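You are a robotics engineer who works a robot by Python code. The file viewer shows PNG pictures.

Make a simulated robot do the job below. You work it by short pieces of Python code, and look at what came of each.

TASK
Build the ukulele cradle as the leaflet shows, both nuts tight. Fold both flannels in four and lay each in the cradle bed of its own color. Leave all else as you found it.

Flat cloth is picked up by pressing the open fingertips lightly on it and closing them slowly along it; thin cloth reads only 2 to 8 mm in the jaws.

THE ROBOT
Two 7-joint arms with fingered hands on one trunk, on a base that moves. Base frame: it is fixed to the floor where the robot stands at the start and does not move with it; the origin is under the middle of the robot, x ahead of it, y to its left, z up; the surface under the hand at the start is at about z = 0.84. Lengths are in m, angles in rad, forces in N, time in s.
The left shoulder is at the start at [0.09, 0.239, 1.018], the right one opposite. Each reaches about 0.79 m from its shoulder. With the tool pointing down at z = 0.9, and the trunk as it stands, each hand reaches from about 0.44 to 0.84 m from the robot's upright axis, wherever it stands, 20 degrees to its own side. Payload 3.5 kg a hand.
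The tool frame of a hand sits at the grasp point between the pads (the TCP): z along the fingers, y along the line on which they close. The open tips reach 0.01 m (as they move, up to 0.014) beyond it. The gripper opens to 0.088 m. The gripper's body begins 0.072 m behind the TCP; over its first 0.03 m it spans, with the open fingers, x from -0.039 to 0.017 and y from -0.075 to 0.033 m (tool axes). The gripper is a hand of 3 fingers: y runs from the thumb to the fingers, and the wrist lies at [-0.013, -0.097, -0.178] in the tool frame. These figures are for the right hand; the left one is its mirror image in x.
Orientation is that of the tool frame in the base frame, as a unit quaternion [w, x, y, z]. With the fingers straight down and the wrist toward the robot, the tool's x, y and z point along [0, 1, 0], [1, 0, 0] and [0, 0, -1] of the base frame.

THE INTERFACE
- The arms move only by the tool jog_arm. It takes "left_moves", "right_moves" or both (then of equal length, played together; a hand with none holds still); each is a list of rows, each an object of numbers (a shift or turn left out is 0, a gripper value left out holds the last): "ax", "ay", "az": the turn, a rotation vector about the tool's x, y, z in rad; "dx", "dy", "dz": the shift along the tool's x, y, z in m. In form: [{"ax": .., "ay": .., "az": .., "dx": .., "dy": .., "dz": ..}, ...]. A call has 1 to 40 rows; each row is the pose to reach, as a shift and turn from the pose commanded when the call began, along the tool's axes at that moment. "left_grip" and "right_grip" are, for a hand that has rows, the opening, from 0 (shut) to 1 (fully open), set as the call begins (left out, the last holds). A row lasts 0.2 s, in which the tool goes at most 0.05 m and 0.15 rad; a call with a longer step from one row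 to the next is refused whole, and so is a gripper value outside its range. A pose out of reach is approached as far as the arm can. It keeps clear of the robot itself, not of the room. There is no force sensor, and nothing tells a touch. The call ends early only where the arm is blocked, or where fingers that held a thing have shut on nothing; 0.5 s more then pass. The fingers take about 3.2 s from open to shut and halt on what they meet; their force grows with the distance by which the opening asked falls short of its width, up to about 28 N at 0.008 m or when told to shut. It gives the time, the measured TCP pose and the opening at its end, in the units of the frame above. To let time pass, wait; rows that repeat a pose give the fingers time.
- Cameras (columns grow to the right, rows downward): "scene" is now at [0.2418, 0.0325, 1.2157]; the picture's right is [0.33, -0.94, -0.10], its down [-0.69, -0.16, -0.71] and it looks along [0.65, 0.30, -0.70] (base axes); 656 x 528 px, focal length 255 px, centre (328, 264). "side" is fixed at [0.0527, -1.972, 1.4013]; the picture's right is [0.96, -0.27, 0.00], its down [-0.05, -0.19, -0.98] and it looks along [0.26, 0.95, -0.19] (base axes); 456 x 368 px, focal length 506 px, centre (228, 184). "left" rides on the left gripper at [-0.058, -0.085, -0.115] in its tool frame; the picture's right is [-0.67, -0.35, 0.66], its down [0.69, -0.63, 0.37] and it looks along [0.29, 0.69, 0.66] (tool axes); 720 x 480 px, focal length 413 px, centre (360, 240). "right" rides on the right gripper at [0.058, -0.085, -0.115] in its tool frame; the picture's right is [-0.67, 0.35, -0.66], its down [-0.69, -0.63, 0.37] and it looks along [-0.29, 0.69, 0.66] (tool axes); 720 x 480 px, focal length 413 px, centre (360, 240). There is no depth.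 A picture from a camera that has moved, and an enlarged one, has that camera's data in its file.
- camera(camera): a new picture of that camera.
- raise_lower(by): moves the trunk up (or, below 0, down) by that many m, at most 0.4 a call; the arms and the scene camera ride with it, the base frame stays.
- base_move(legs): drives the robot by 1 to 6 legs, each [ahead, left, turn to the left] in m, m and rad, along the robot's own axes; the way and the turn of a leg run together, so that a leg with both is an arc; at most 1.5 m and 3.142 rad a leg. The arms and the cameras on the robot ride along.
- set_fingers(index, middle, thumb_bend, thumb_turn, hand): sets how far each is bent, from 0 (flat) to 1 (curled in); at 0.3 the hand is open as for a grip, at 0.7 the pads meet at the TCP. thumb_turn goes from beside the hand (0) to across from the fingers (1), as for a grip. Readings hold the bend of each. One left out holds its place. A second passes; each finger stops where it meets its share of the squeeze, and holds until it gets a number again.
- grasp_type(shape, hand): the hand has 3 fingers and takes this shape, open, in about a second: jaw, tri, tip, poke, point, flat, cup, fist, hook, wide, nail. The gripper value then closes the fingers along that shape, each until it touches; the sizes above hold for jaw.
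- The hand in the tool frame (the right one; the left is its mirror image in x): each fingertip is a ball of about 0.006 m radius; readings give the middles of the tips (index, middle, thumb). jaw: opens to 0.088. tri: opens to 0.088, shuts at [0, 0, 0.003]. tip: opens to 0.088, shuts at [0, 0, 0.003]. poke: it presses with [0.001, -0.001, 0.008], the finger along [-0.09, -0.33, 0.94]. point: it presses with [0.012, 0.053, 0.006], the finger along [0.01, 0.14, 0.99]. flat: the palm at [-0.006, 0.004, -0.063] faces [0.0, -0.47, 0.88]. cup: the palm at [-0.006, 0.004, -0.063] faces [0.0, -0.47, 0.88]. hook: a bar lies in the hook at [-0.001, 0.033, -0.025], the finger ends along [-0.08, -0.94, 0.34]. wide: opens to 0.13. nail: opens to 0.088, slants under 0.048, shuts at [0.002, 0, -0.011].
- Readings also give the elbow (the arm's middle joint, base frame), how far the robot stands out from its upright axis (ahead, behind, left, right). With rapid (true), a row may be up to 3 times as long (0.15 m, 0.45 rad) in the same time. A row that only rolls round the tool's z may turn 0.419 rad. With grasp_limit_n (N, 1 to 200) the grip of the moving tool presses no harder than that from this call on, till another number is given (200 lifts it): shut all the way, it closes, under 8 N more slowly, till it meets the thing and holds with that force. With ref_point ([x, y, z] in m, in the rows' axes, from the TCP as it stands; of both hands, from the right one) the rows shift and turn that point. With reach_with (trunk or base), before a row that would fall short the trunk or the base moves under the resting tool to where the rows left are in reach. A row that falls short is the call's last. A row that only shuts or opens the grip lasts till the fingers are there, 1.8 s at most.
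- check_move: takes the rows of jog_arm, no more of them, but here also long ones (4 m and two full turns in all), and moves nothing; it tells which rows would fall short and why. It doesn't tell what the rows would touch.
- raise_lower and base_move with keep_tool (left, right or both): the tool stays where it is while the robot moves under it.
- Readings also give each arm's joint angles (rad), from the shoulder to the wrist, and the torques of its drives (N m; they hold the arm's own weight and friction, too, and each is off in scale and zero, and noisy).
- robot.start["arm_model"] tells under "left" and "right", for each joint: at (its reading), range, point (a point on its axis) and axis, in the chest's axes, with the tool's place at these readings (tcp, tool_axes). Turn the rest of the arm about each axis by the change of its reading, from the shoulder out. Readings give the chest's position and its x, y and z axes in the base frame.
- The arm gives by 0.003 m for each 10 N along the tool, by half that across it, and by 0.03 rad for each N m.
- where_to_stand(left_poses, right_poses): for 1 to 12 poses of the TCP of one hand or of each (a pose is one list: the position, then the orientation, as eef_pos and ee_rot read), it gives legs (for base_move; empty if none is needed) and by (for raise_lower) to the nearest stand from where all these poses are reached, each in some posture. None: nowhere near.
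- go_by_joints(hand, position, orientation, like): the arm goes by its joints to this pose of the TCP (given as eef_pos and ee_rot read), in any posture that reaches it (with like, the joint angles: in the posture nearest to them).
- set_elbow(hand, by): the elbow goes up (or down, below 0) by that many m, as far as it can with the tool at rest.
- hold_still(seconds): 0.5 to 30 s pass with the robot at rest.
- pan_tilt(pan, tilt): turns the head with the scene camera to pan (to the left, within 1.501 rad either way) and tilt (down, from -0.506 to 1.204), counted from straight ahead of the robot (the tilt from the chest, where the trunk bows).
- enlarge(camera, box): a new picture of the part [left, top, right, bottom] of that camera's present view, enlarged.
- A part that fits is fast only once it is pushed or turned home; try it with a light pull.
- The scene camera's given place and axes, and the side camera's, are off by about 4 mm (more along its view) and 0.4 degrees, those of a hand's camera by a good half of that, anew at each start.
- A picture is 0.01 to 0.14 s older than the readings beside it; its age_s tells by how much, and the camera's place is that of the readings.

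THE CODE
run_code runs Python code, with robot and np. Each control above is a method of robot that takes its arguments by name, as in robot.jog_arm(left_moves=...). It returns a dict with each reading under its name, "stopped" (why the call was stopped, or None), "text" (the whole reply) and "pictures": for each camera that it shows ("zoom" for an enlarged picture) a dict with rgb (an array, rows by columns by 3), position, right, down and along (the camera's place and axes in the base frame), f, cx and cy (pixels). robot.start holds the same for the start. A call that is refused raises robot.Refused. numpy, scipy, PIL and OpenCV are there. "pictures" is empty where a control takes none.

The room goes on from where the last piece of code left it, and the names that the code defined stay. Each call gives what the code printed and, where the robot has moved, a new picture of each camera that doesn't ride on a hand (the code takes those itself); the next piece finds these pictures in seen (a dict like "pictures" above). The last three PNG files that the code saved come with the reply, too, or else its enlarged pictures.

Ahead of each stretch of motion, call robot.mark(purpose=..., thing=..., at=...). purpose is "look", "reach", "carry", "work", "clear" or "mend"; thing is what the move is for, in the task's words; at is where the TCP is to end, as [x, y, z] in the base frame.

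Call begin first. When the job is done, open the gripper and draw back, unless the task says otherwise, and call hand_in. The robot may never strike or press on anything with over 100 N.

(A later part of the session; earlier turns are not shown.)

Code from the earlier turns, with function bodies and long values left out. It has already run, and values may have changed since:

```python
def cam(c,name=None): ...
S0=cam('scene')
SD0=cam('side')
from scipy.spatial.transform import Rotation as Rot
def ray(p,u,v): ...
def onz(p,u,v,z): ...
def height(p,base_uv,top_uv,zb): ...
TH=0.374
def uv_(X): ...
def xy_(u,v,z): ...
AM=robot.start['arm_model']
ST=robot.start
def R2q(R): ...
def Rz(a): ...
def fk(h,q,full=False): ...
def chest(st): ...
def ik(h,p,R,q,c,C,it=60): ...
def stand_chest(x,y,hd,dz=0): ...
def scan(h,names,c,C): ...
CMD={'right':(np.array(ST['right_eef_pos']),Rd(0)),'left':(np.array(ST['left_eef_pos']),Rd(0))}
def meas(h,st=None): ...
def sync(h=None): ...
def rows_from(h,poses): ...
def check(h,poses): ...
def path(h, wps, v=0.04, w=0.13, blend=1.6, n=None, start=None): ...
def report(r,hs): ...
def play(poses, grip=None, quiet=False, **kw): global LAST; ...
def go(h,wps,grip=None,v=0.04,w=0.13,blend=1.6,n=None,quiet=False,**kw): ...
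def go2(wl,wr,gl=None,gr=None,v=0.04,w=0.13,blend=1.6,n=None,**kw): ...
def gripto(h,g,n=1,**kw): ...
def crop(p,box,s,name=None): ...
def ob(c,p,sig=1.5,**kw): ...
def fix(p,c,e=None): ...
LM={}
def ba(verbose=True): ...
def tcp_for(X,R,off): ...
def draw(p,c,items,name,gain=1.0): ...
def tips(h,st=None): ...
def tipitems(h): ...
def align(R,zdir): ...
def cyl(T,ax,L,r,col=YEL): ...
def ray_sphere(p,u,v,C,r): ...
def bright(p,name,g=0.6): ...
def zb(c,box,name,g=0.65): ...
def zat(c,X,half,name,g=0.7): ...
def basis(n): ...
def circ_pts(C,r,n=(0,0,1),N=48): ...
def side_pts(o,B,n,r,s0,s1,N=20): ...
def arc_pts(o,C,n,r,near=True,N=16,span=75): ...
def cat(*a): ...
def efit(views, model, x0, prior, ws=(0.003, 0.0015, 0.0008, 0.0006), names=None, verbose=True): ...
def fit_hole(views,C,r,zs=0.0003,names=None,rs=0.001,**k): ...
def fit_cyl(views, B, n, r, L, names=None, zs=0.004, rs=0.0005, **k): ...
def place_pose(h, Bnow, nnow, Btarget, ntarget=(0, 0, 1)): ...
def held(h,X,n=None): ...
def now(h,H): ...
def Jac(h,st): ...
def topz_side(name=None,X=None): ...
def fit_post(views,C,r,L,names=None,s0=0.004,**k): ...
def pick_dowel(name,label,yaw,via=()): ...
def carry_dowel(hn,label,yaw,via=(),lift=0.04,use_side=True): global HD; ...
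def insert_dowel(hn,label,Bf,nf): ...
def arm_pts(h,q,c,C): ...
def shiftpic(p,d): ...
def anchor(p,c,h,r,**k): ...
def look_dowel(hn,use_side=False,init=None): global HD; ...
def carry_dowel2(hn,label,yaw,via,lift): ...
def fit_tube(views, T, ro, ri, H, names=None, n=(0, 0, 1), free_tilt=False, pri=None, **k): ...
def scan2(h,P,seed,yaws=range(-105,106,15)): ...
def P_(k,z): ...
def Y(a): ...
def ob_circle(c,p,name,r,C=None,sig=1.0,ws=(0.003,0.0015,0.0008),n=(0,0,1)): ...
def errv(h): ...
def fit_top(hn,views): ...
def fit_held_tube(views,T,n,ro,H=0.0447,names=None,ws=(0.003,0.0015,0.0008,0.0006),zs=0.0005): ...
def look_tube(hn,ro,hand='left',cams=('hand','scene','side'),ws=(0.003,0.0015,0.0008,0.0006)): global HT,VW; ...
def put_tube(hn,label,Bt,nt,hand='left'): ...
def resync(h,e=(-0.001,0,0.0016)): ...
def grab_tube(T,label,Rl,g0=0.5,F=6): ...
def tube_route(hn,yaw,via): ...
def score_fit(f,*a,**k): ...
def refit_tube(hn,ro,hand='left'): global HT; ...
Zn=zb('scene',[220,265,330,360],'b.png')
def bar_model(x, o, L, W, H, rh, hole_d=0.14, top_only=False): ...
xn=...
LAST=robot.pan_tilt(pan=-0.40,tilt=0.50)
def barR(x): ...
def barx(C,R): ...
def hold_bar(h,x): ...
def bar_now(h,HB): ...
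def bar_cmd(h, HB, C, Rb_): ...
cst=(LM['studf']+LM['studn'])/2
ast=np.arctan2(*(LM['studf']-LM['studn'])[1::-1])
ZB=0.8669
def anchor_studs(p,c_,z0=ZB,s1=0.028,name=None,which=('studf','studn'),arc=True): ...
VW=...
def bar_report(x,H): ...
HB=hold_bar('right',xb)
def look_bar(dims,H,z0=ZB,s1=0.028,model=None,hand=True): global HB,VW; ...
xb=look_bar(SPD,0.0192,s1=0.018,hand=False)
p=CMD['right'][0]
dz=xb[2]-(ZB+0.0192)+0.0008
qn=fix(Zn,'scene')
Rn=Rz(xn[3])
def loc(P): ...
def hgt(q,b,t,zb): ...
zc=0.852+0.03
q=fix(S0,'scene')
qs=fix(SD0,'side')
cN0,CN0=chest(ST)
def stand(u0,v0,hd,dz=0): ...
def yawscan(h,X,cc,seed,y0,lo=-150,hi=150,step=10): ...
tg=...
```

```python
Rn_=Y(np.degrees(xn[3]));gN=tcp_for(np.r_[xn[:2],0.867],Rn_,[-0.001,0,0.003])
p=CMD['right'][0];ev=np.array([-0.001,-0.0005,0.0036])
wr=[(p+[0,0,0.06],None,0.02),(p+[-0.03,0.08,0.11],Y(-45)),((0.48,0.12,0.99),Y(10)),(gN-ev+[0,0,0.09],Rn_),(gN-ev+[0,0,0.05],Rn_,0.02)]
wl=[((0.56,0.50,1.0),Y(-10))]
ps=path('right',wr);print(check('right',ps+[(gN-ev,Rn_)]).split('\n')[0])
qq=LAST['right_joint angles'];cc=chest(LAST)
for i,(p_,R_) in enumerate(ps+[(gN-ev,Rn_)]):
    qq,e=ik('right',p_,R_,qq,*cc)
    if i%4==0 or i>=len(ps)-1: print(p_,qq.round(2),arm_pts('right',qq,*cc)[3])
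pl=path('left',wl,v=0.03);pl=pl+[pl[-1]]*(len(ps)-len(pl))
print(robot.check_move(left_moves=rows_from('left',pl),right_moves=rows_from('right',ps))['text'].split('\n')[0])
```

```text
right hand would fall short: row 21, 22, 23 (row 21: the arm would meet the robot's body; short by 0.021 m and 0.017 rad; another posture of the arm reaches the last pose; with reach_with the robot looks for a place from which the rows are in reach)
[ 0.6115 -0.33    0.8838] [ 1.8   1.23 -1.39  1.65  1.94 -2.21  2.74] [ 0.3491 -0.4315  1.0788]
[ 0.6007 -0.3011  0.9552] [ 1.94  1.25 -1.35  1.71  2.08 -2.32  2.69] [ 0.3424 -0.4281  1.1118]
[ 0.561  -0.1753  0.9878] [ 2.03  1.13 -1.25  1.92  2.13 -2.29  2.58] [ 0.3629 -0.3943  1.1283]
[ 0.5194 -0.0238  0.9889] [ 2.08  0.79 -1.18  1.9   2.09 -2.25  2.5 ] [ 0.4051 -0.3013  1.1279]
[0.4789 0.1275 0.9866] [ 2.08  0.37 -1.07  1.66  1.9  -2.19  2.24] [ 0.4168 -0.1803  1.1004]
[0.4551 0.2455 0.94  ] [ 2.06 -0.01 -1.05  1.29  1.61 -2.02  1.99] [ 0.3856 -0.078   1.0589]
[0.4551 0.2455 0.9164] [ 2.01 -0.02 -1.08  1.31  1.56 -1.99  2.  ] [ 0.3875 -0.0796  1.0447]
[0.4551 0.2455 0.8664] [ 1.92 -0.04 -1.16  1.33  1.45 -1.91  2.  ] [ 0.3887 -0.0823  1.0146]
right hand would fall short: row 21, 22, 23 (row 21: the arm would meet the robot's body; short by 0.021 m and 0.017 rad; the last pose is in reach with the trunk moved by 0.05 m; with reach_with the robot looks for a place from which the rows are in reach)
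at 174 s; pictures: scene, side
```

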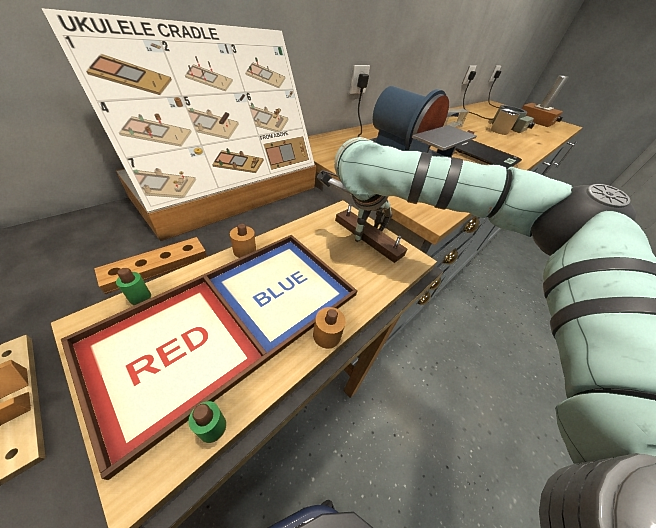

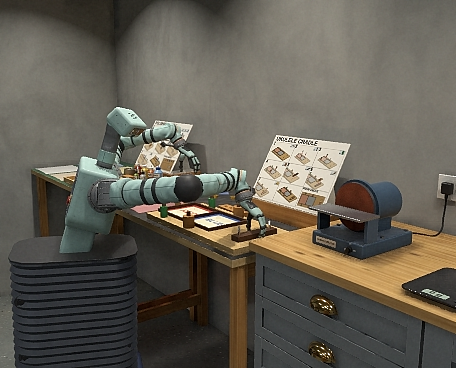

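```python
robot.mark(purpose='clear',thing='dark spacer bar',at=list(meas('right')[0]+[0,0,0.06]))
LAST=robot.raise_lower(by=0.06);sync();print(meas('left')[0],meas('right')[0],LAST['chest position'],LAST['chest axes'],LAST['right_joint angles'])
p=CMD['right'][0]
wr=[(p+[-0.02,0.06,0.05],Y(-52)),((0.49,0.10,0.98),Y(8)),(gN+[0,0,0.085],Rn_),(gN+[0,0,0.05],Rn_,0.02)]
wl=[((0.55,0.50,1.0),Y(-10))]
ps=path('right',wr);pl=path('left',wl,v=0.03);pl=pl+[pl[-1]]*(len(ps)-len(pl))
print(robot.check_move(left_moves=rows_from('left',pl+[pl[-1]]),right_moves=rows_from('right',ps+[(gN,Rn_)]))['text'].split('\n')[0])
```

```text
[0.5013 0.3309 1.0577] [ 0.611  -0.3302  0.9395] [0.0382, 0.0006, 1.0896] [[0.9765, -0.0001, -0.2155], [0.0, 1.0, -0.0005], [0.2155, 0.0005, 0.9765]] [1.792, 1.141, -1.546, 1.524, 1.878, -2.025, 2.623]
every row is in reach
at 175 s; pictures: scene, side
```

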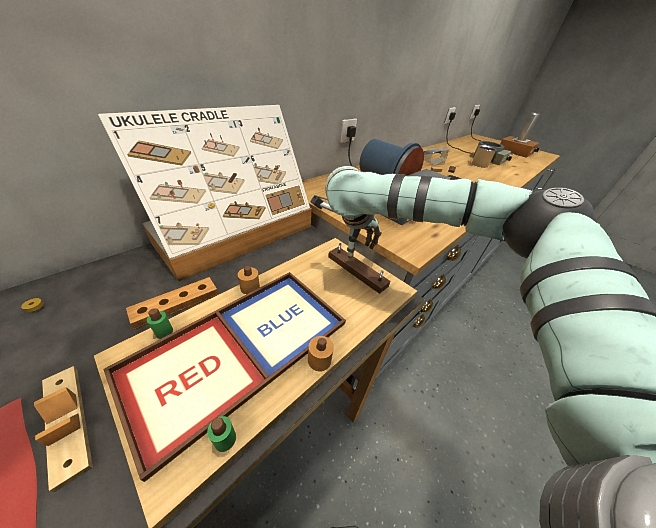

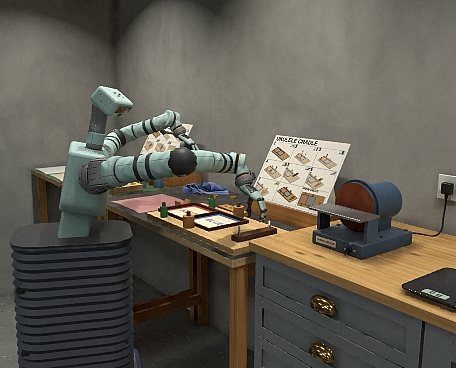

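```python
robot.mark(purpose='reach',thing='neck rest',at=list(gN))
play({'left':pl,'right':ps},{'right':0.9});print(LAST['right_elbow'])
NRD=(0.18,0.04,0.0112,0.0048)
def rest_model(x,o,i=None):
    R=barR(x);C=x[:3];ex,ey,ez=R.T
    def seg(a,b,N):
        t=np.linspace(0.1,0.9,N)[:,None];return a+(b-a)*t,np.tile((b-a)/np.linalg.norm(b-a),(N,1))
    P,T=bar_model(x,o,*NRD);it=[(P,T)]
    for s in(-1,1):
        a=C+s*0.0305*ex+0.0272*ez
        it.append(seg(a-0.018*ey,a+0.018*ey,8))
        sy=np.sign((o-C)@ey);it.append(seg(C+s*0.0305*ex+sy*0.018*ey,a+sy*0.018*ey,6))
    return cat(*it)
Ra=cam('right','a.png');Sa=zat('scene',xn[:3],70,'b.png')
xn2=efit([(Ra,'right'),(Sa,'scene')],rest_model,xn[:6],[.003,.003,.001,.03,1e-4,1e-4],names=['a.png','b.png']);print(xn2,xn[:6])
xn3=efit([(Ra,'right')],rest_model,xn[:6],[.003,.003,.0001,.03,1e-4,1e-4]);print(xn3)
```

```text
left t=180.2 p [0.5486 0.4992 1.0027] err mm [-1.4 -0.8  2.7] rot [0.003 0.005 0.002] w 0.0619 q [0.873, 1.691, -0.482, 1.48, 2.103, -1.279, 0.279]
right t=180.2 p [0.454  0.2452 0.921 ] err mm [-0.1  0.2  1. ] rot [-0.003 -0.    -0.003] w 0.0811 q [1.922, -0.019, -1.3, 1.262, 1.484, -1.689, 1.925]
[0.361, -0.086, 1.112]
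fit ['right 98/164', 'scene 106/164']
[ 0.4546  0.2441  0.8516  0.3222 -0.     -0.0052] [ 0.4544  0.2441  0.852   0.3238  0.     -0.    ]
fit ['right 101/164']
[ 0.4539  0.2443  0.8531  0.3219  0.     -0.    ]
at 180 s; pictures: scene, side, a.png, b.png
```

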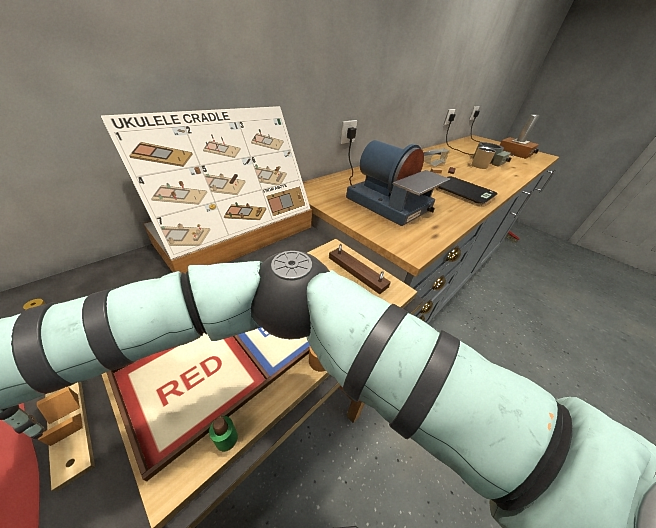

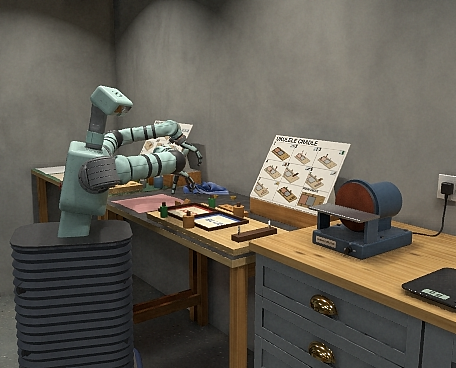

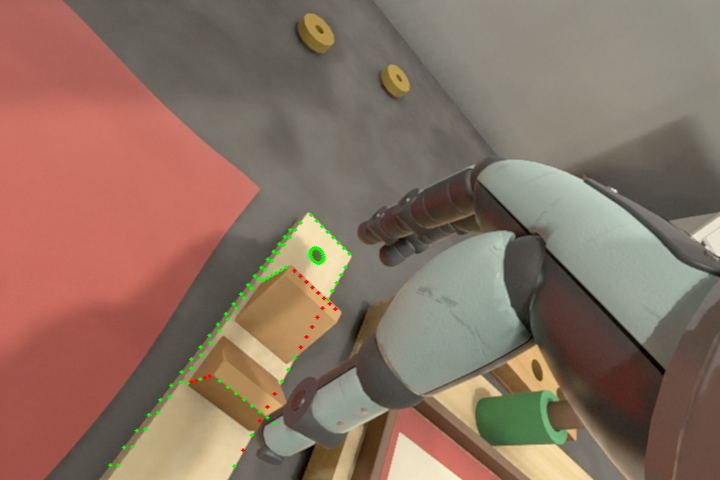

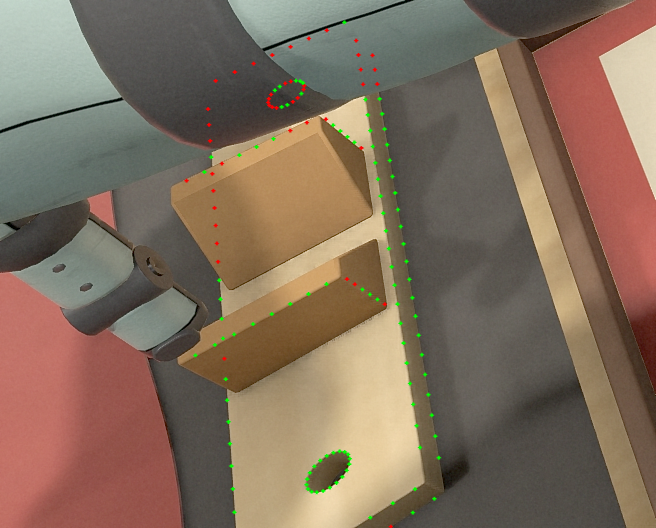

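```python
g=tcp_for(np.r_[xn2[:2],0.8675],Rn_,[-0.001,0,0.003])-errv('right')
go('right',[(g,Rn_,0.013)],grip=0.86)
gripto('right',0,grasp_limit_n=12);print(LAST['right_fingertips'])
Ra=cam('right')
xn3=efit([(Ra,'right')],rest_model,np.r_[xn2[:2],0.8523,xn2[3],0,0],[.003,.003,.0001,.03,1e-4,1e-4],ws=(0.004,0.002,0.001,0.0006),names=['a.png']);print(xn3)
HB=hold_bar('right',xn3);print(HB)
t,Rt=bar_cmd('right',HB,cst+[0,0,0.0112+0.008],Rz(ast))
p=CMD['right'][0]
wp=[(p+[0,0,0.05],None,0.02),(p+[0.01,-0.04,0.115],None,0.035),(t+[-0.02,0.08,0.035],Rt,0.04),(t+[0,0,0.02],Rt,0.03),(t,Rt,0.01)]
ps=path('right',wp);txt=check('right',ps+[(t-[0,0,0.02],Rt),(t-[0,0,0.04],Rt)]).split('\n')[0];print(len(ps),txt);assert txt.startswith('every')
robot.mark(purpose='carry',thing='neck rest',at=list(t-[0,0,0.039]))
play({'right':ps});print(LAST['right_fingertips'],LAST['right_elbow'])
ZS=ZB+0.0192
xb=look_bar(NRD,0.0112,z0=ZS,s1=0.012,model=rest_model,hand=False)
```

```text
right t=181.9 p [0.4536 0.2446 0.871 ] err mm [-0.8 -0.3  1.5] rot [-0.006 -0.001 -0.003] w 0.0778 q [1.957, -0.035, -1.503, 1.248, 1.466, -1.482, 1.957]
right t=183.6 p [0.4536 0.2447 0.8706] err mm [-0.8 -0.2  1.1] rot [-0.006 -0.001 -0.003] w 0.0612 q [1.957, -0.037, -1.503, 1.248, 1.466, -1.484, 1.957]
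[[0.0051, 0.0377, 0.0041], [-0.0091, 0.0367, 0.003], [0.0012, -0.0336, 0.003]]
fit ['right 83/164']
[0.4545 0.2449 0.8528 0.2966 0.     0.    ]
(array([0.    , 0.0009, 0.0178]), array([[-0.0244,  0.9997, -0.0056],
       [ 0.9997,  0.0244, -0.0009],
       [-0.0008, -0.0056, -1.    ]]))
23 every row is in reach
right t=188.7 p [ 0.6072 -0.3323  0.9543] err mm [-0.1 -0.7  1.7] rot [-0.002  0.004 -0.003] w 0.0614 q [1.419, 1.449, -1.11, 1.6, 1.92, -1.091, 0.407]
[[0.0051, 0.0377, 0.0041], [-0.0093, 0.0358, 0.0027], [-0.0006, -0.0344, 0.0027]] [0.254, -0.491, 1.131]
fit ['scene 41/76']
anchor scene [0.2886 0.1406]
fit ['side 58/76']
anchor side [0.3451 2.6263]
fit ['scene 123/164', 'side 32/164']
[ 0.6086 -0.3319  0.9354  0.3823  0.0087 -0.    ]
studn [ 1.3685 -0.8233  7.5426]
studf [1.2278 0.3345 7.5099]
at 189 s; pictures: scene, side, c.png, a.png, b.png
```

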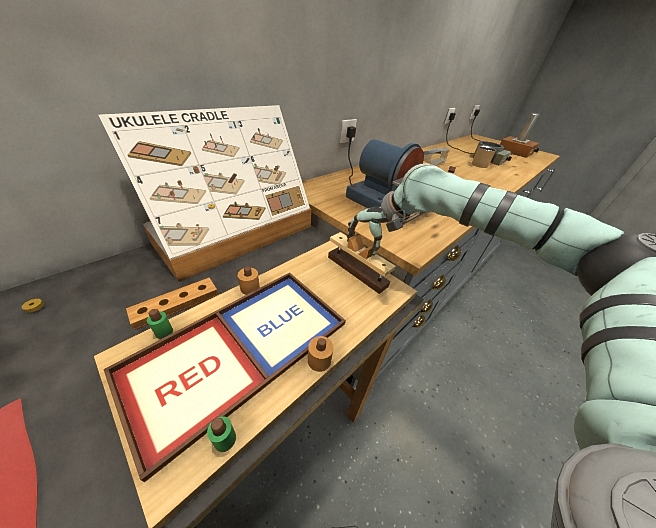

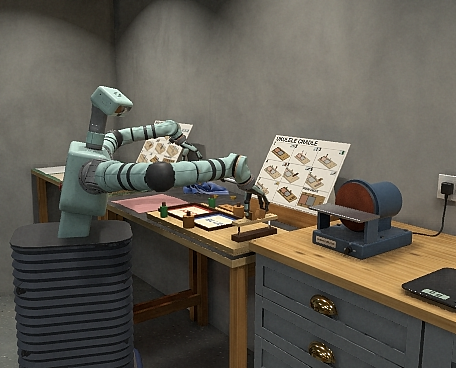

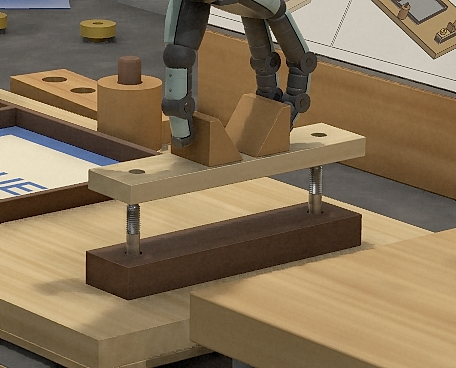

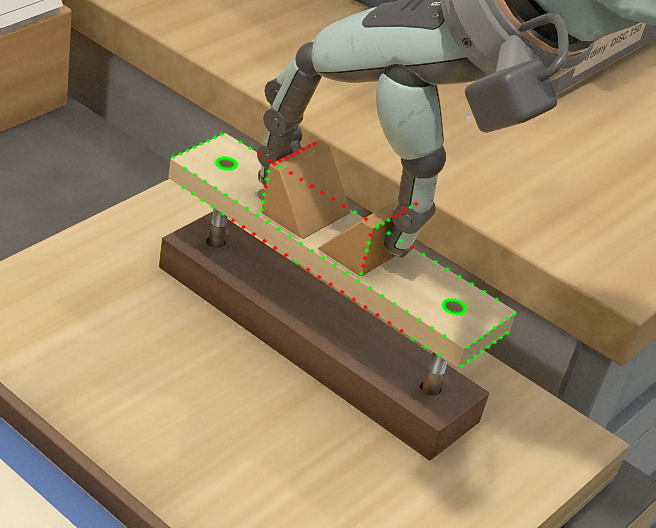

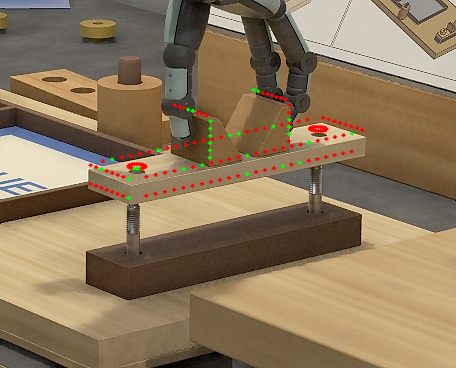

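```python
def side_anch(p):
    q=fix(p,'side');d=(cst-q['position']);d/=np.linalg.norm(d);e1=np.cross(d,[0,0,1.]);e1/=np.linalg.norm(e1);e2=np.cross(e1,d)
    return shiftpic(p,-(0.00024*e1-0.00058*e2))
def look_rest(x0=None):
    global HB,VW
    VW=[(anchor_studs(zat('scene',cst,55,'b.png'),'scene',ZS,0.010),'scene'),(side_anch(zat('side',cst,38,'c.png')),'side')]
    xb=efit(VW,rest_model,bar_now('right',HB) if x0 is None else x0,[.002,.002,.002,.03,.05,.05],ws=(0.003,0.0015,0.0008,0.0006),names=['a.png','b.png']);print(xb);bar_report(xb,NRD[2])
    HB=hold_bar('right',xb);return xb
NRD=(0.18,0.04,0.0106,0.0048)
xb=look_rest()
```

```text
fit ['scene 40/76']
anchor scene [0.3868 0.044 ]
fit ['scene 107/164', 'side 95/164']
[ 0.6088 -0.332   0.9353  0.3789  0.0099  0.0019]
studn [ 1.4944 -0.6764  8.1628]
studf [1.5291 0.0423 7.8621]
at 189 s; pictures: c.png, a.png, b.png
```

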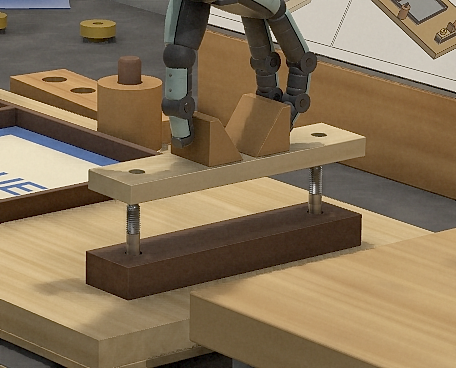

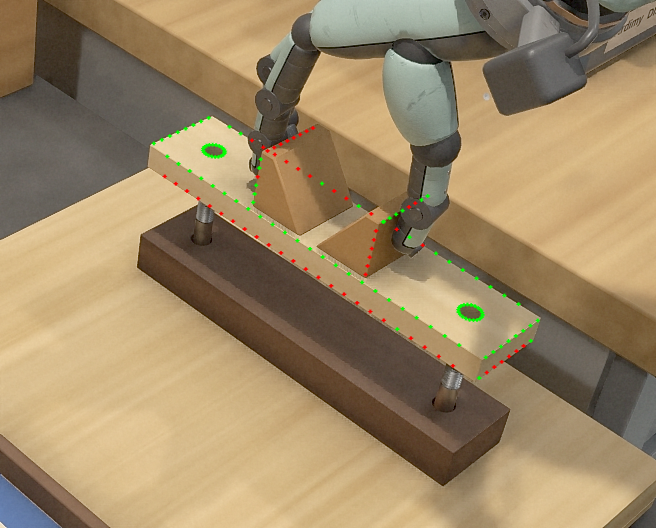

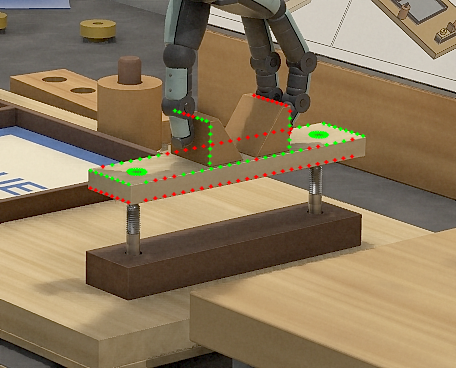

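```python
NRD=(0.18,0.04,0.012,0.0048)
xb=look_rest(xb)
t,Rt=bar_cmd('right',HB,cst+[0,0,0.012+0.0018],Rz(ast))
go('right',[(t,Rt,0.004)])
xb=look_rest()
```

```text
fit ['scene 41/76']
anchor scene [0.4119 0.0695]
fit ['scene 124/164', 'side 118/164']
[ 0.6089 -0.3318  0.9354  0.3782  0.0082  0.0025]
studn [ 1.4992 -0.5168  6.8734]
studf [1.5678 0.116  6.4936]
right t=190.2 p [ 0.6055 -0.3314  0.9493] err mm [-0.1 -0.2  1.6] rot [0.003 0.003 0.001] w 0.0641 q [1.407, 1.454, -1.11, 1.618, 1.894, -1.07, 0.415]
fit ['scene 40/76']
anchor scene [0.3877 0.0432]
fit ['scene 126/164', 'side 120/164']
[ 0.6069 -0.3317  0.9299  0.3844 -0.0035  0.004 ]
studn [-0.2458 -0.9277  1.4859]
studf [-0.4993  0.5067  0.8935]
at 190 s; pictures: scene, side, c.png, a.png, b.png
```

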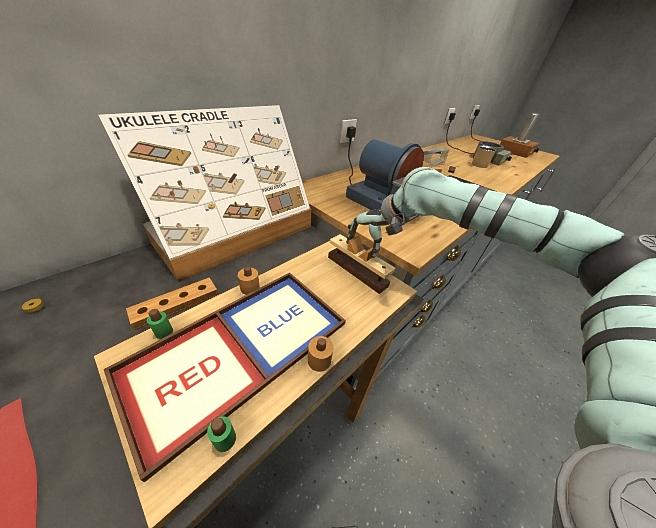

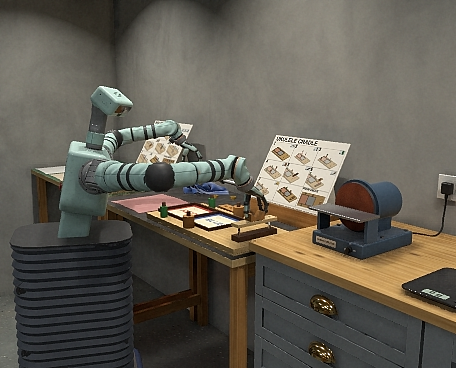

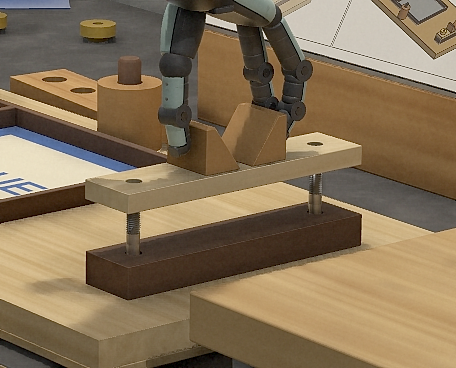

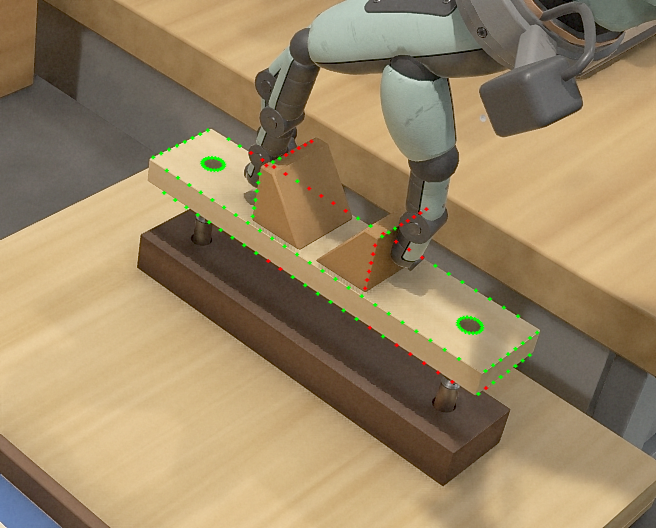

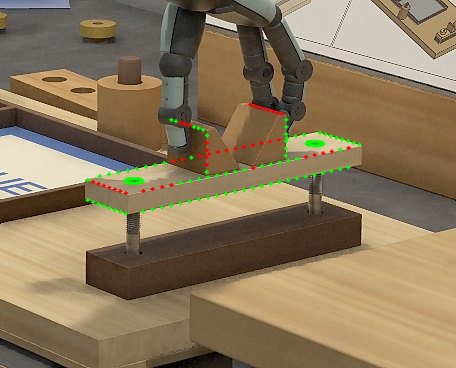

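```python
t,Rt=bar_cmd('right',HB,cst+[0,0,0.012+0.001],Rz(ast))
go('right',[(t,Rt,0.002),(t-[0,0,0.0075],Rt,0.003)],blend=1)
print(bar_now('right',HB),LAST['right_joint torques'])
xb=look_rest()
```

```text
right t=191.4 p [ 0.6058 -0.3308  0.9417] err mm [-0.1  0.3  1.7] rot [-0.003  0.007  0.003] w 0.0641 q [1.395, 1.449, -1.115, 1.623, 1.871, -1.054, 0.429]
[ 0.6072 -0.3312  0.9223  0.3755 -0.0046  0.0056] [9.81, 5.3, 5.59, -0.11, -0.1, 0.24, 0.06]
fit ['scene 38/76']
anchor scene [0.383  0.0455]
fit ['scene 138/164', 'side 118/164']
[ 0.6069 -0.3313  0.9224  0.3776 -0.0026  0.0053]
studn [-0.4797 -0.0293 -5.9489]
studf [-0.3787  0.5181 -6.7236]
at 191 s; pictures: scene, side, c.png, a.png, b.png
```

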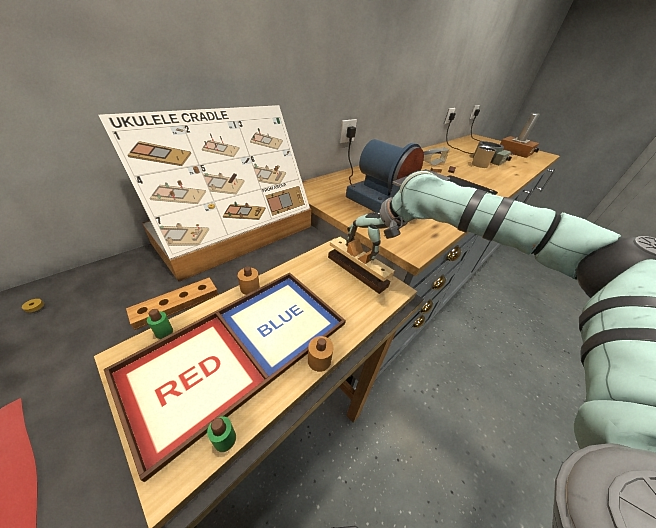

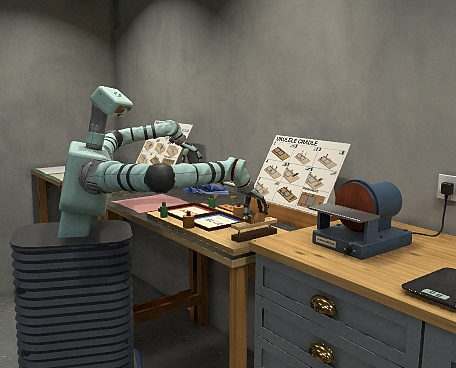

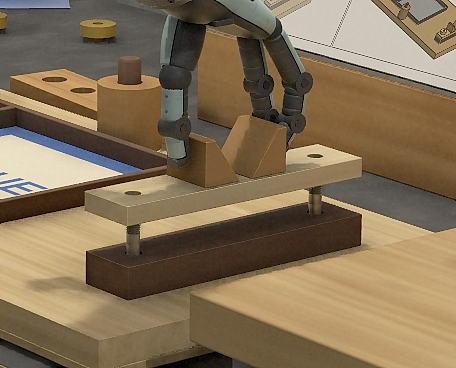

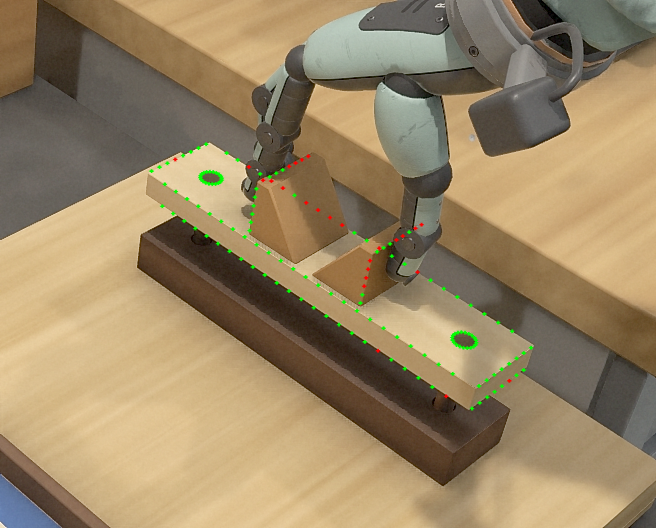

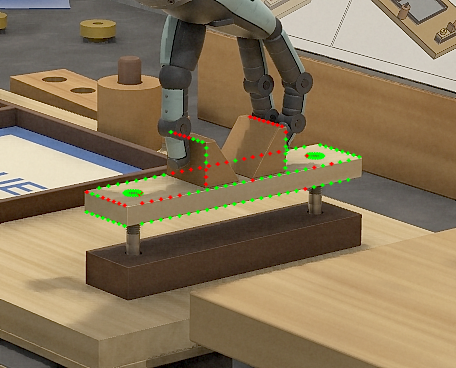

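```python
p=CMD['right'][0];dz=xb[2]-0.8985+0.0008
go('right',[(p+[0.0003,-0.0003,-dz],None,0.007)])
print(bar_now('right',HB),LAST['right_joint torques'])
robot.mark(purpose='clear',thing='neck rest',at=[0.40,-0.40,1.06])
gripto('right',0.85,n=2,quiet=True)
p=CMD['right'][0]
wp=[(p+[0,0,0.05],None,0.02),((0.40,-0.41,1.07),Y(10))]
print(check('right',path('right',wp)).split('\n')[0])
go('right',wp);print(LAST['right_elbow'],LAST['stands out'])
Dz=zat('side',cst-[0,0,0.01],38,'a.png');Sz=zat('scene',cst-[0,0,0.01],54.6,'b.png')
cN1,CN1=chest(LAST)
def stand1(u0,v0,hd):
    b=xy_(u0,v0,0);return b+Rz(hd)@cN1,Rz(hd)@CN1
tg={'n1':([*LM['nut1'][:2],0.852],30),'n2':([*LM['nut2'][:2],0.852],20),'studf':([*LM['studf'][:2],0.91],-30),'studn':([*LM['studn'][:2],0.91],-40)}
for (u0,v0,hd) in [(0.0,-0.24,0),(0.02,-0.24,0),(0.02,-0.2,-0.08)]:
    cc=stand1(u0,v0,hd);print(u0,v0,hd)
    for k,(X,y0) in tg.items():
        o=yawscan('left',X,cc,[1.6,0.9,-0.8,1.5,1.7,-1.8,1.3],y0)
        print('  ',k,(min(o),max(o),o[y0][0].round(2),uv_(o[y0][1]).round(2),'min elbow z',min(v[1][2] for v in o.values()).round(3)) if o else None)
```

```text
right t=192.8 p [ 0.6059 -0.331   0.9181] err mm [-0.3  0.4  2.8] rot [-0.002  0.005  0.003] w 0.0646 q [1.347, 1.435, -1.122, 1.625, 1.82, -0.995, 0.421]
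[ 0.607  -0.3314  0.8988  0.3776 -0.0015  0.0036] [8.04, 4.91, 4.55, -0.07, 0.01, -0.04, -0.11]
every row is in reach
right t=196.9 p [ 0.4001 -0.4093  1.0718] err mm [0.1 0.7 1.8] rot [-0.004  0.001  0.004] w 0.0785 q [1.504, 2.276, -1.061, 2.15, 2.307, -1.175, 0.482]
[0.026, -0.503, 1.218] [0.61, 0.23, 0.6, 0.58]
0.0 -0.24 0
   n1 (-10, 110, array([ 0.78,  1.44, -0.6 ,  1.07,  1.56, -1.01,  0.69]), array([0.38, 0.17, 1.06]), 'min elbow z', np.float64(1.04))
   n2 (0, 80, array([ 1.06,  1.17, -0.58,  0.77,  1.5 , -1.1 ,  0.42]), array([0.43, 0.1 , 1.04]), 'min elbow z', np.float64(1.035))
   studf (-110, 60, array([ 1.53,  0.38, -0.99,  1.4 ,  1.32, -1.54,  1.19]), array([ 0.45, -0.16,  1.04]), 'min elbow z', np.float64(1.028))
   studn (-150, 20, array([ 1.54,  0.34, -1.08,  1.77,  1.36, -1.7 ,  1.48]), array([ 0.45, -0.18,  1.03]), 'min elbow z', np.float64(1.015))
0.02 -0.24 0
   n1 (-20, 120, array([ 0.69,  1.52, -0.61,  1.2 ,  1.56, -0.96,  0.77]), array([0.38, 0.18, 1.07]), 'min elbow z', np.float64(1.04))
   n2 (-10, 90, array([ 0.95,  1.25, -0.58,  0.96,  1.5 , -1.1 ,  0.54]), array([0.43, 0.12, 1.04]), 'min elbow z', np.float64(1.032))
   studf (-120, 50, array([ 1.53,  0.38, -1.01,  1.47,  1.32, -1.58,  1.27]), array([ 0.47, -0.16,  1.03]), 'min elbow z', np.float64(1.026))
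   studn (-150, 20, array([ 1.56,  0.32, -1.11,  1.81,  1.37, -1.73,  1.56]), array([ 0.46, -0.19,  1.04]), 'min elbow z', np.float64(1.015))
0.02 -0.2 -0.08
   n1 (-30, 130, array([ 0.6 ,  1.67, -0.68,  1.35,  1.55, -0.86,  0.94]), array([0.39, 0.21, 1.11]), 'min elbow z', np.float64(1.047))
   n2 (-20, 100, array([ 0.84,  1.37, -0.6 ,  1.12,  1.5 , -1.07,  0.71]), array([0.44, 0.16, 1.05]), 'min elbow z', np.float64(1.034))
   studf (-110, 50, array([ 1.55,  0.38, -1.01,  1.39,  1.31, -1.57,  1.29]), array([ 0.48, -0.16,  1.04]), 'min elbow z', np.float64(1.03))
   studn (-150, 20, array([ 1.57,  0.31, -1.1 ,  1.71,  1.35, -1.72,  1.56]), array([ 0.46, -0.18,  1.04]), 'min elbow z', np.float64(1.019))
at 197 s; pictures: scene, side, a.png, b.png
```

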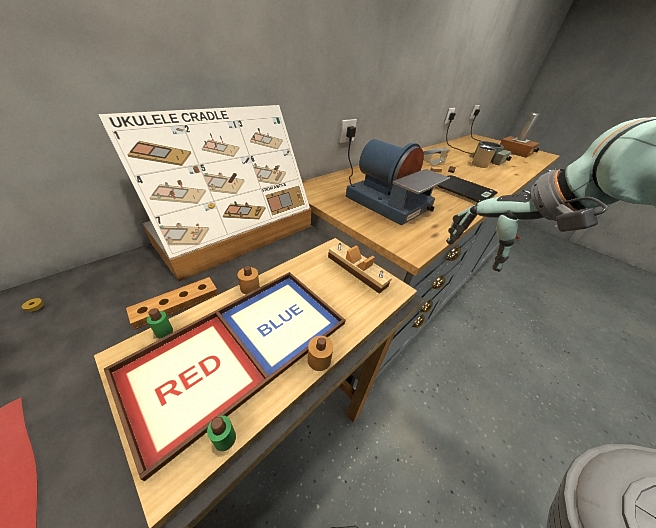

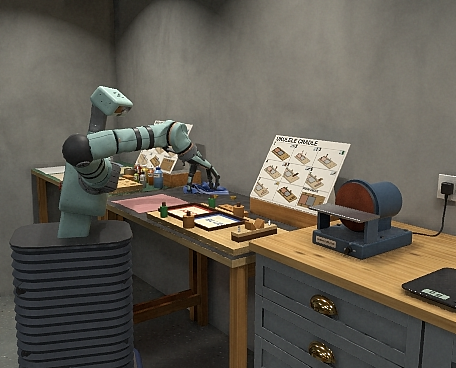

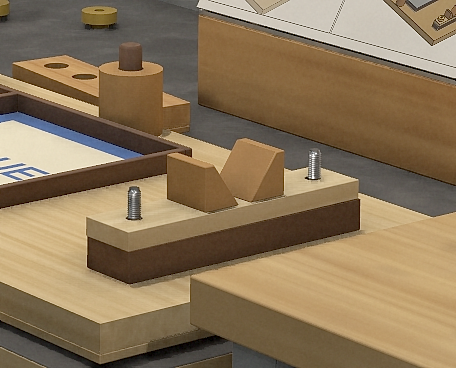

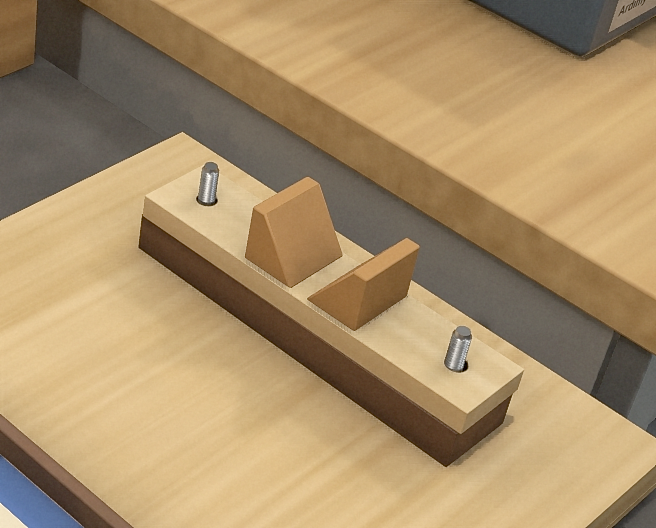

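```python
n2=LM['nut2'];Rl=Y(10)
robot.mark(purpose='reach',thing='first nut',at=list(np.r_[n2[:2],0.8535]))
wp=[(np.r_[n2[:2],0.93]+[-0.02,0.01,0],Rl),(np.r_[n2[:2],0.885]-errv('left'),Rl,0.02)]
txt=check('left',path('left',wp)+[(np.r_[n2[:2],0.85],Rl)]).split('\n')[0];print(txt);assert txt.startswith('every')
go('left',wp,grip=0.52)
La=zat('left',n2,90,'a.png');Sa=zat('scene',n2,54.6,'b.png');Da=zat('side',n2,20,'c.png')
```

```text
every row is in reach
left t=199.8 p [0.7299 0.3678 0.8845] err mm [-1.7  0.2  2.4] rot [0.003 0.003 0.007] w 0.0451 q [1.332, 0.922, -0.798, 0.939, 1.347, -1.271, 0.817]
at 200 s; pictures: scene, side, a.png, b.png, c.png
```

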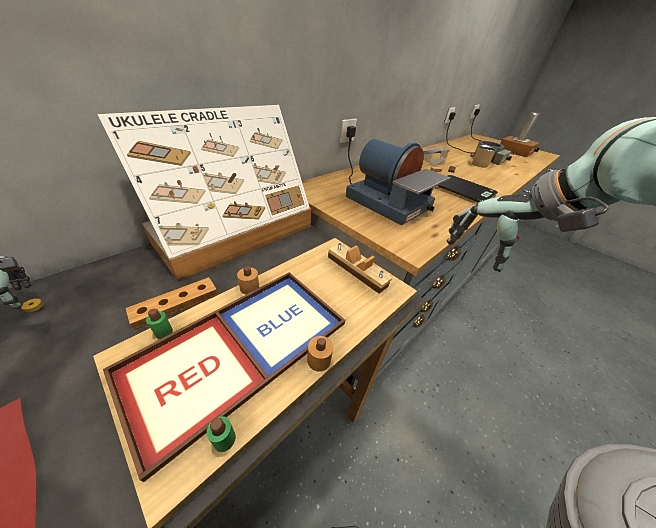

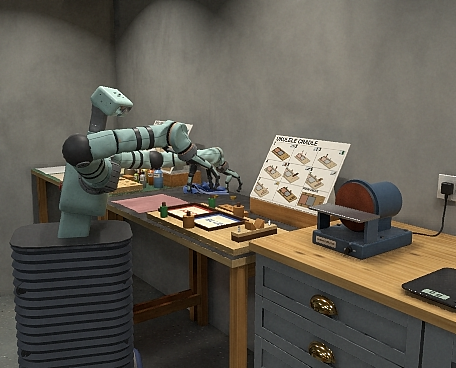

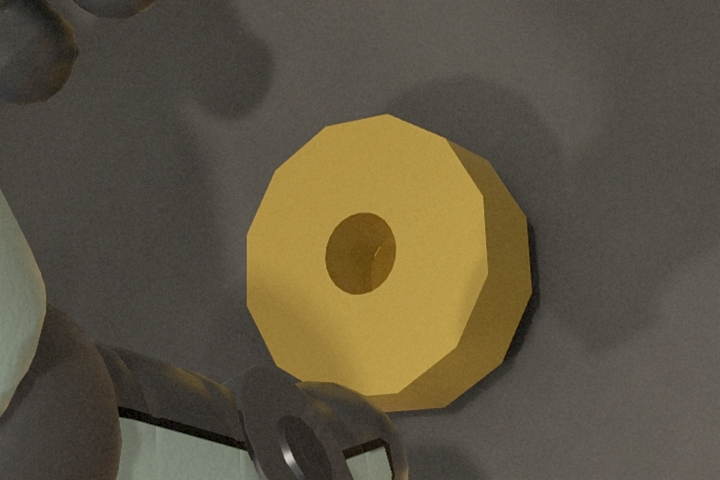

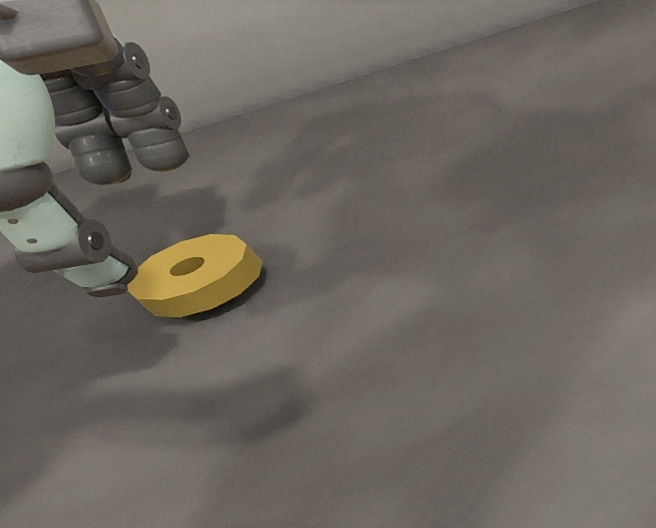

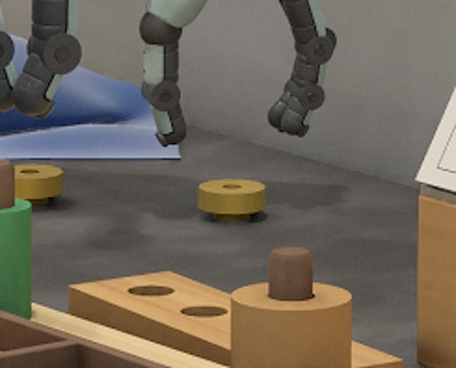

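```python
def nut_model(x,o,Rn=0.015,rh=0.0042,H=0.010):
    R=Rot.from_rotvec([x[4],x[5],0]).as_matrix()@Rz(x[3]);C=x[:3];it=[circ_pts(C,rh,R[:,2],24)]
    a=np.arange(13)*np.pi/6;Vx=C+(np.c_[np.cos(a),np.sin(a),0*a]*Rn)@R.T;t=np.array([.2,.4,.6,.8])[:,None]
    for k in range(12):
        e=Vx[k+1]-Vx[k];it.append((Vx[k]+t*e,np.tile(e/np.linalg.norm(e),(4,1))))
    d=R.T@(o-C);k0=int(np.floor(np.arctan2(d[1],d[0])/(np.pi/6)))
    for k in range(k0-2,k0+3):
        k%=12;e=Vx[k+1]-Vx[k];it.append((Vx[k]+t*e-H*R[:,2],np.tile(e/np.linalg.norm(e),(4,1))))
    return cat(*it)
q=fix(La,'left');c_=onz(q,361,253,n2[2]);v_=onz(q,386,115,n2[2]);ph=np.arctan2(*(v_-c_)[1::-1]);print(c_,np.linalg.norm(v_-c_),np.degrees(ph))
xN=efit([(La,'left'),(Sa,'scene')],lambda x,o,i:nut_model(x,o,*x[6:9]),[*c_,ph,0,0,0.015,0.0042,0.01],[.002,.002,.002,.1,1e-4,1e-4,.001,.001,.002],ws=(0.0015,0.0008,0.0006),names=['a.png','b.png']);print(xN,np.degrees(xN[3])%30)
```

```text
[0.7286 0.3663 0.8543] 0.014900835473456176 -35.05426267895695
fit ['left 66/92', 'scene 88/92']
[ 0.729   0.366   0.8542 -0.6325  0.      0.      0.0151  0.0042  0.0092] 23.762750573444002
at 200 s; pictures: a.png, b.png
```

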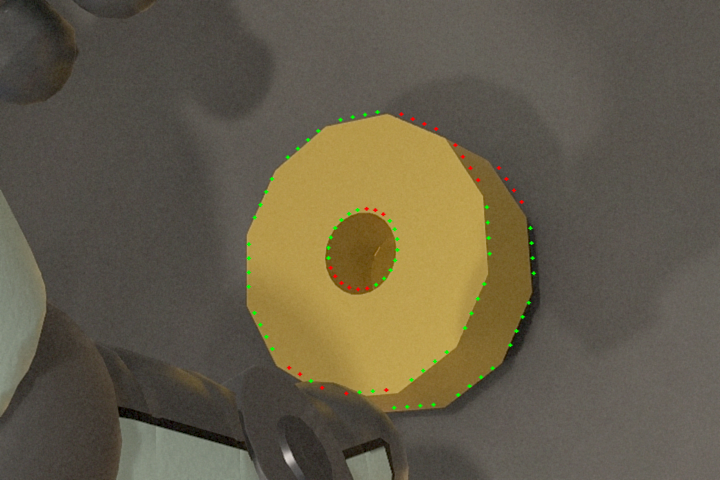

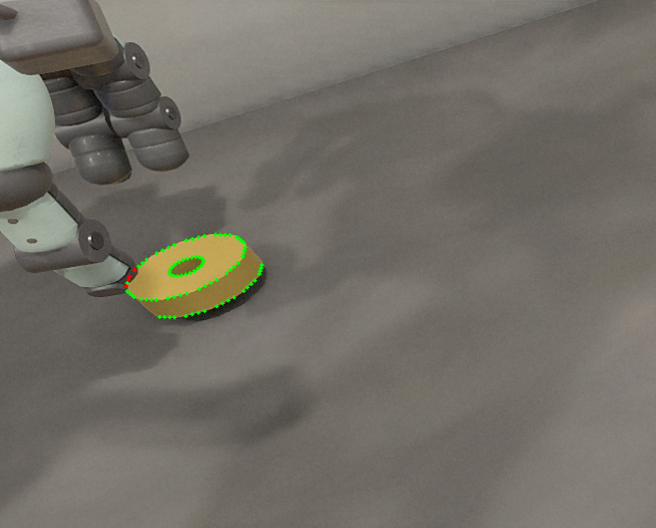

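```python
g=tcp_for(np.r_[0.7287,0.3662,0.8498],Rl,[0.0008,-0.001,0.003])-errv('left')
go('left',[(g,Rl,0.01)],grip=0.48)
gripto('left',0,grasp_limit_n=7);print(LAST['left_fingertips'],LAST['left_joint torques'])
HN=held('left',np.array([0.7287,0.3662,0.8543]),np.array([0,0,1.]));print(HN)
robot.mark(purpose='carry',thing='first nut',at=[*LM['studf'][:2],0.925])
go('left',[(g+[0,0,0.03],None,0.012),((0.62,0.25,0.99),Y(15))])
print(LAST['left_fingertips'])
La=zat('left',meas('left')[0],90,'a.png');Da=zat('side',meas('left')[0],20,'c.png')
```

```text
left t=201.1 p [0.7299 0.3656 0.852 ] err mm [-1.6  0.2  1.6] rot [0.003 0.003 0.007] w 0.042 q [1.29, 0.89, -0.806, 0.915, 1.302, -1.199, 0.803]
left t=202.8 p [0.7299 0.3656 0.8522] err mm [-1.6  0.2  1.8] rot [0.003 0.003 0.007] w 0.0233 q [1.29, 0.892, -0.806, 0.915, 1.302, -1.199, 0.805]
[[-0.0047, 0.0173, 0.0025], [0.0089, 0.0163, 0.0034], [0.0002, -0.0188, 0.0023]] [14.56, 7.08, 4.52, 1.27, -0.1, 0.28, -0.04]
(array([ 0.0008, -0.0011, -0.0021]), array([ 0.0031, -0.0026, -1.    ]))
left t=205.1 p [0.6191 0.2497 0.9914] err mm [-0.9 -0.3  1.4] rot [0.004 0.005 0.004] w 0.0218 q [1.447, 1.121, -0.866, 1.702, 1.604, -1.869, 1.684]
[[-0.0047, 0.0173, 0.0025], [0.01, 0.0149, 0.0023], [0.0, -0.019, 0.0028]]
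at 205 s; pictures: scene, side, a.png, c.png
```

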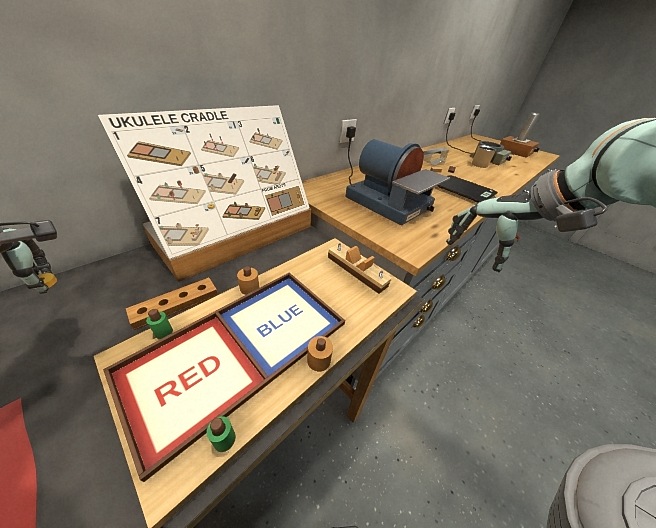

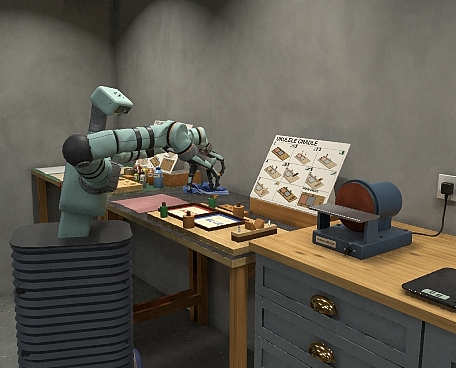

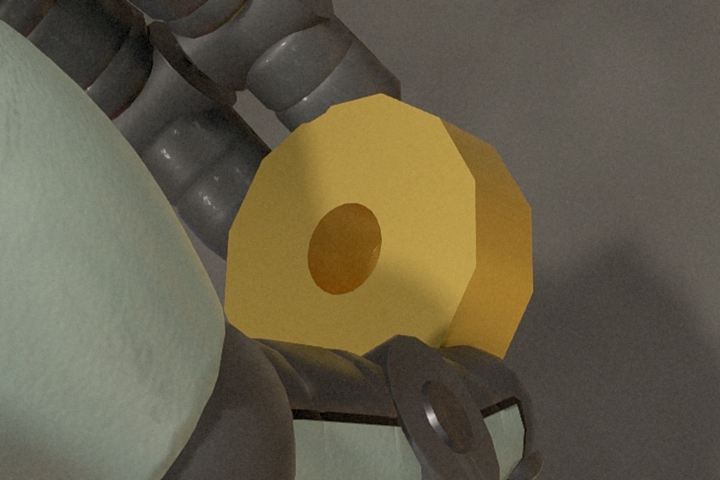

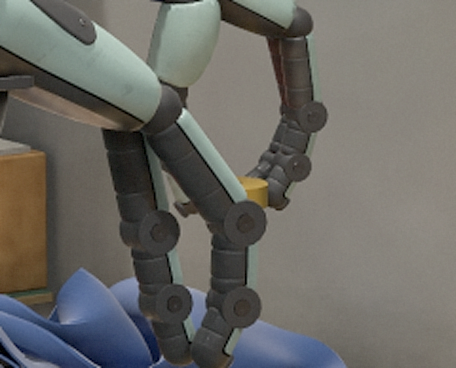

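```python
go('left',[((0.555,-0.03,0.99),Y(25))])
robot.mark(purpose='carry',thing='first nut',at=[*LM['studf'][:2],0.925])
b=xy_(0.015,-0.24,0)
LAST=robot.base_move(legs=[[float(b[0]),float(b[1]),0.0]]);print(LAST['text']);sync()
SP=cam('scene')
```

```text
left t=207.5 p [ 0.5544 -0.0308  0.9907] err mm [-0.6 -0.8  0.7] rot [0.003 0.008 0.001] w 0.0214 q [1.913, 0.461, -1.26, 1.494, 1.916, -2.257, 2.608]
time_s: 209.9
left_eef_pos: [0.6535, -0.2471, 0.991]
left_ee_rot: [-0.002, 0.536, 0.844, 0.001]
left_grip_width: 0.0214
left_shape: jaw
left_bend: [0.6, 0.61, 0.6, 1.0]
left_fingertips: [[-0.0047, 0.0173, 0.0025], [0.0093, 0.0167, 0.0027], [0.0, -0.019, 0.0028]]
left_joint angles: [1.913, 0.461, -1.262, 1.497, 1.911, -2.257, 2.609]
left_joint torques: [13.62, 4.72, 6.05, -0.92, -0.42, -0.24, 0.0]
left_elbow: [0.493, 0.004, 1.154]
right_eef_pos: [0.4993, -0.6265, 1.0715]
right_ee_rot: [0.0, 0.641, 0.768, -0.001]
right_grip_width: 0.0785
right_shape: jaw
right_bend: [0.36, 0.36, 0.36, 0.98]
right_fingertips: [[0.0038, 0.0401, 0.0049], [-0.0087, 0.0433, 0.004], [0.0001, -0.0438, 0.003]]
right_joint angles: [1.503, 2.278, -1.059, 2.155, 2.306, -1.175, 0.487]
right_joint torques: [2.77, 2.79, 4.4, -1.63, -0.05, 0.21, -0.02]
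right_elbow: [0.125, -0.719, 1.218]
trunk travel left (down, up): [-0.171, 0.283]
robot x, y, heading: [0.0971, -0.2183, 0.002]
stands out: [0.6, 0.26, 0.3, 0.58]
chest position: [0.136, -0.2185, 1.0905]
chest axes: [[0.9769, 0.002, -0.2137], [-0.0017, 1.0, 0.0016], [0.2137, -0.0012, 0.9769]]
head pan, tilt: [-0.4, 0.499]
at 210 s; pictures: scene, side
```

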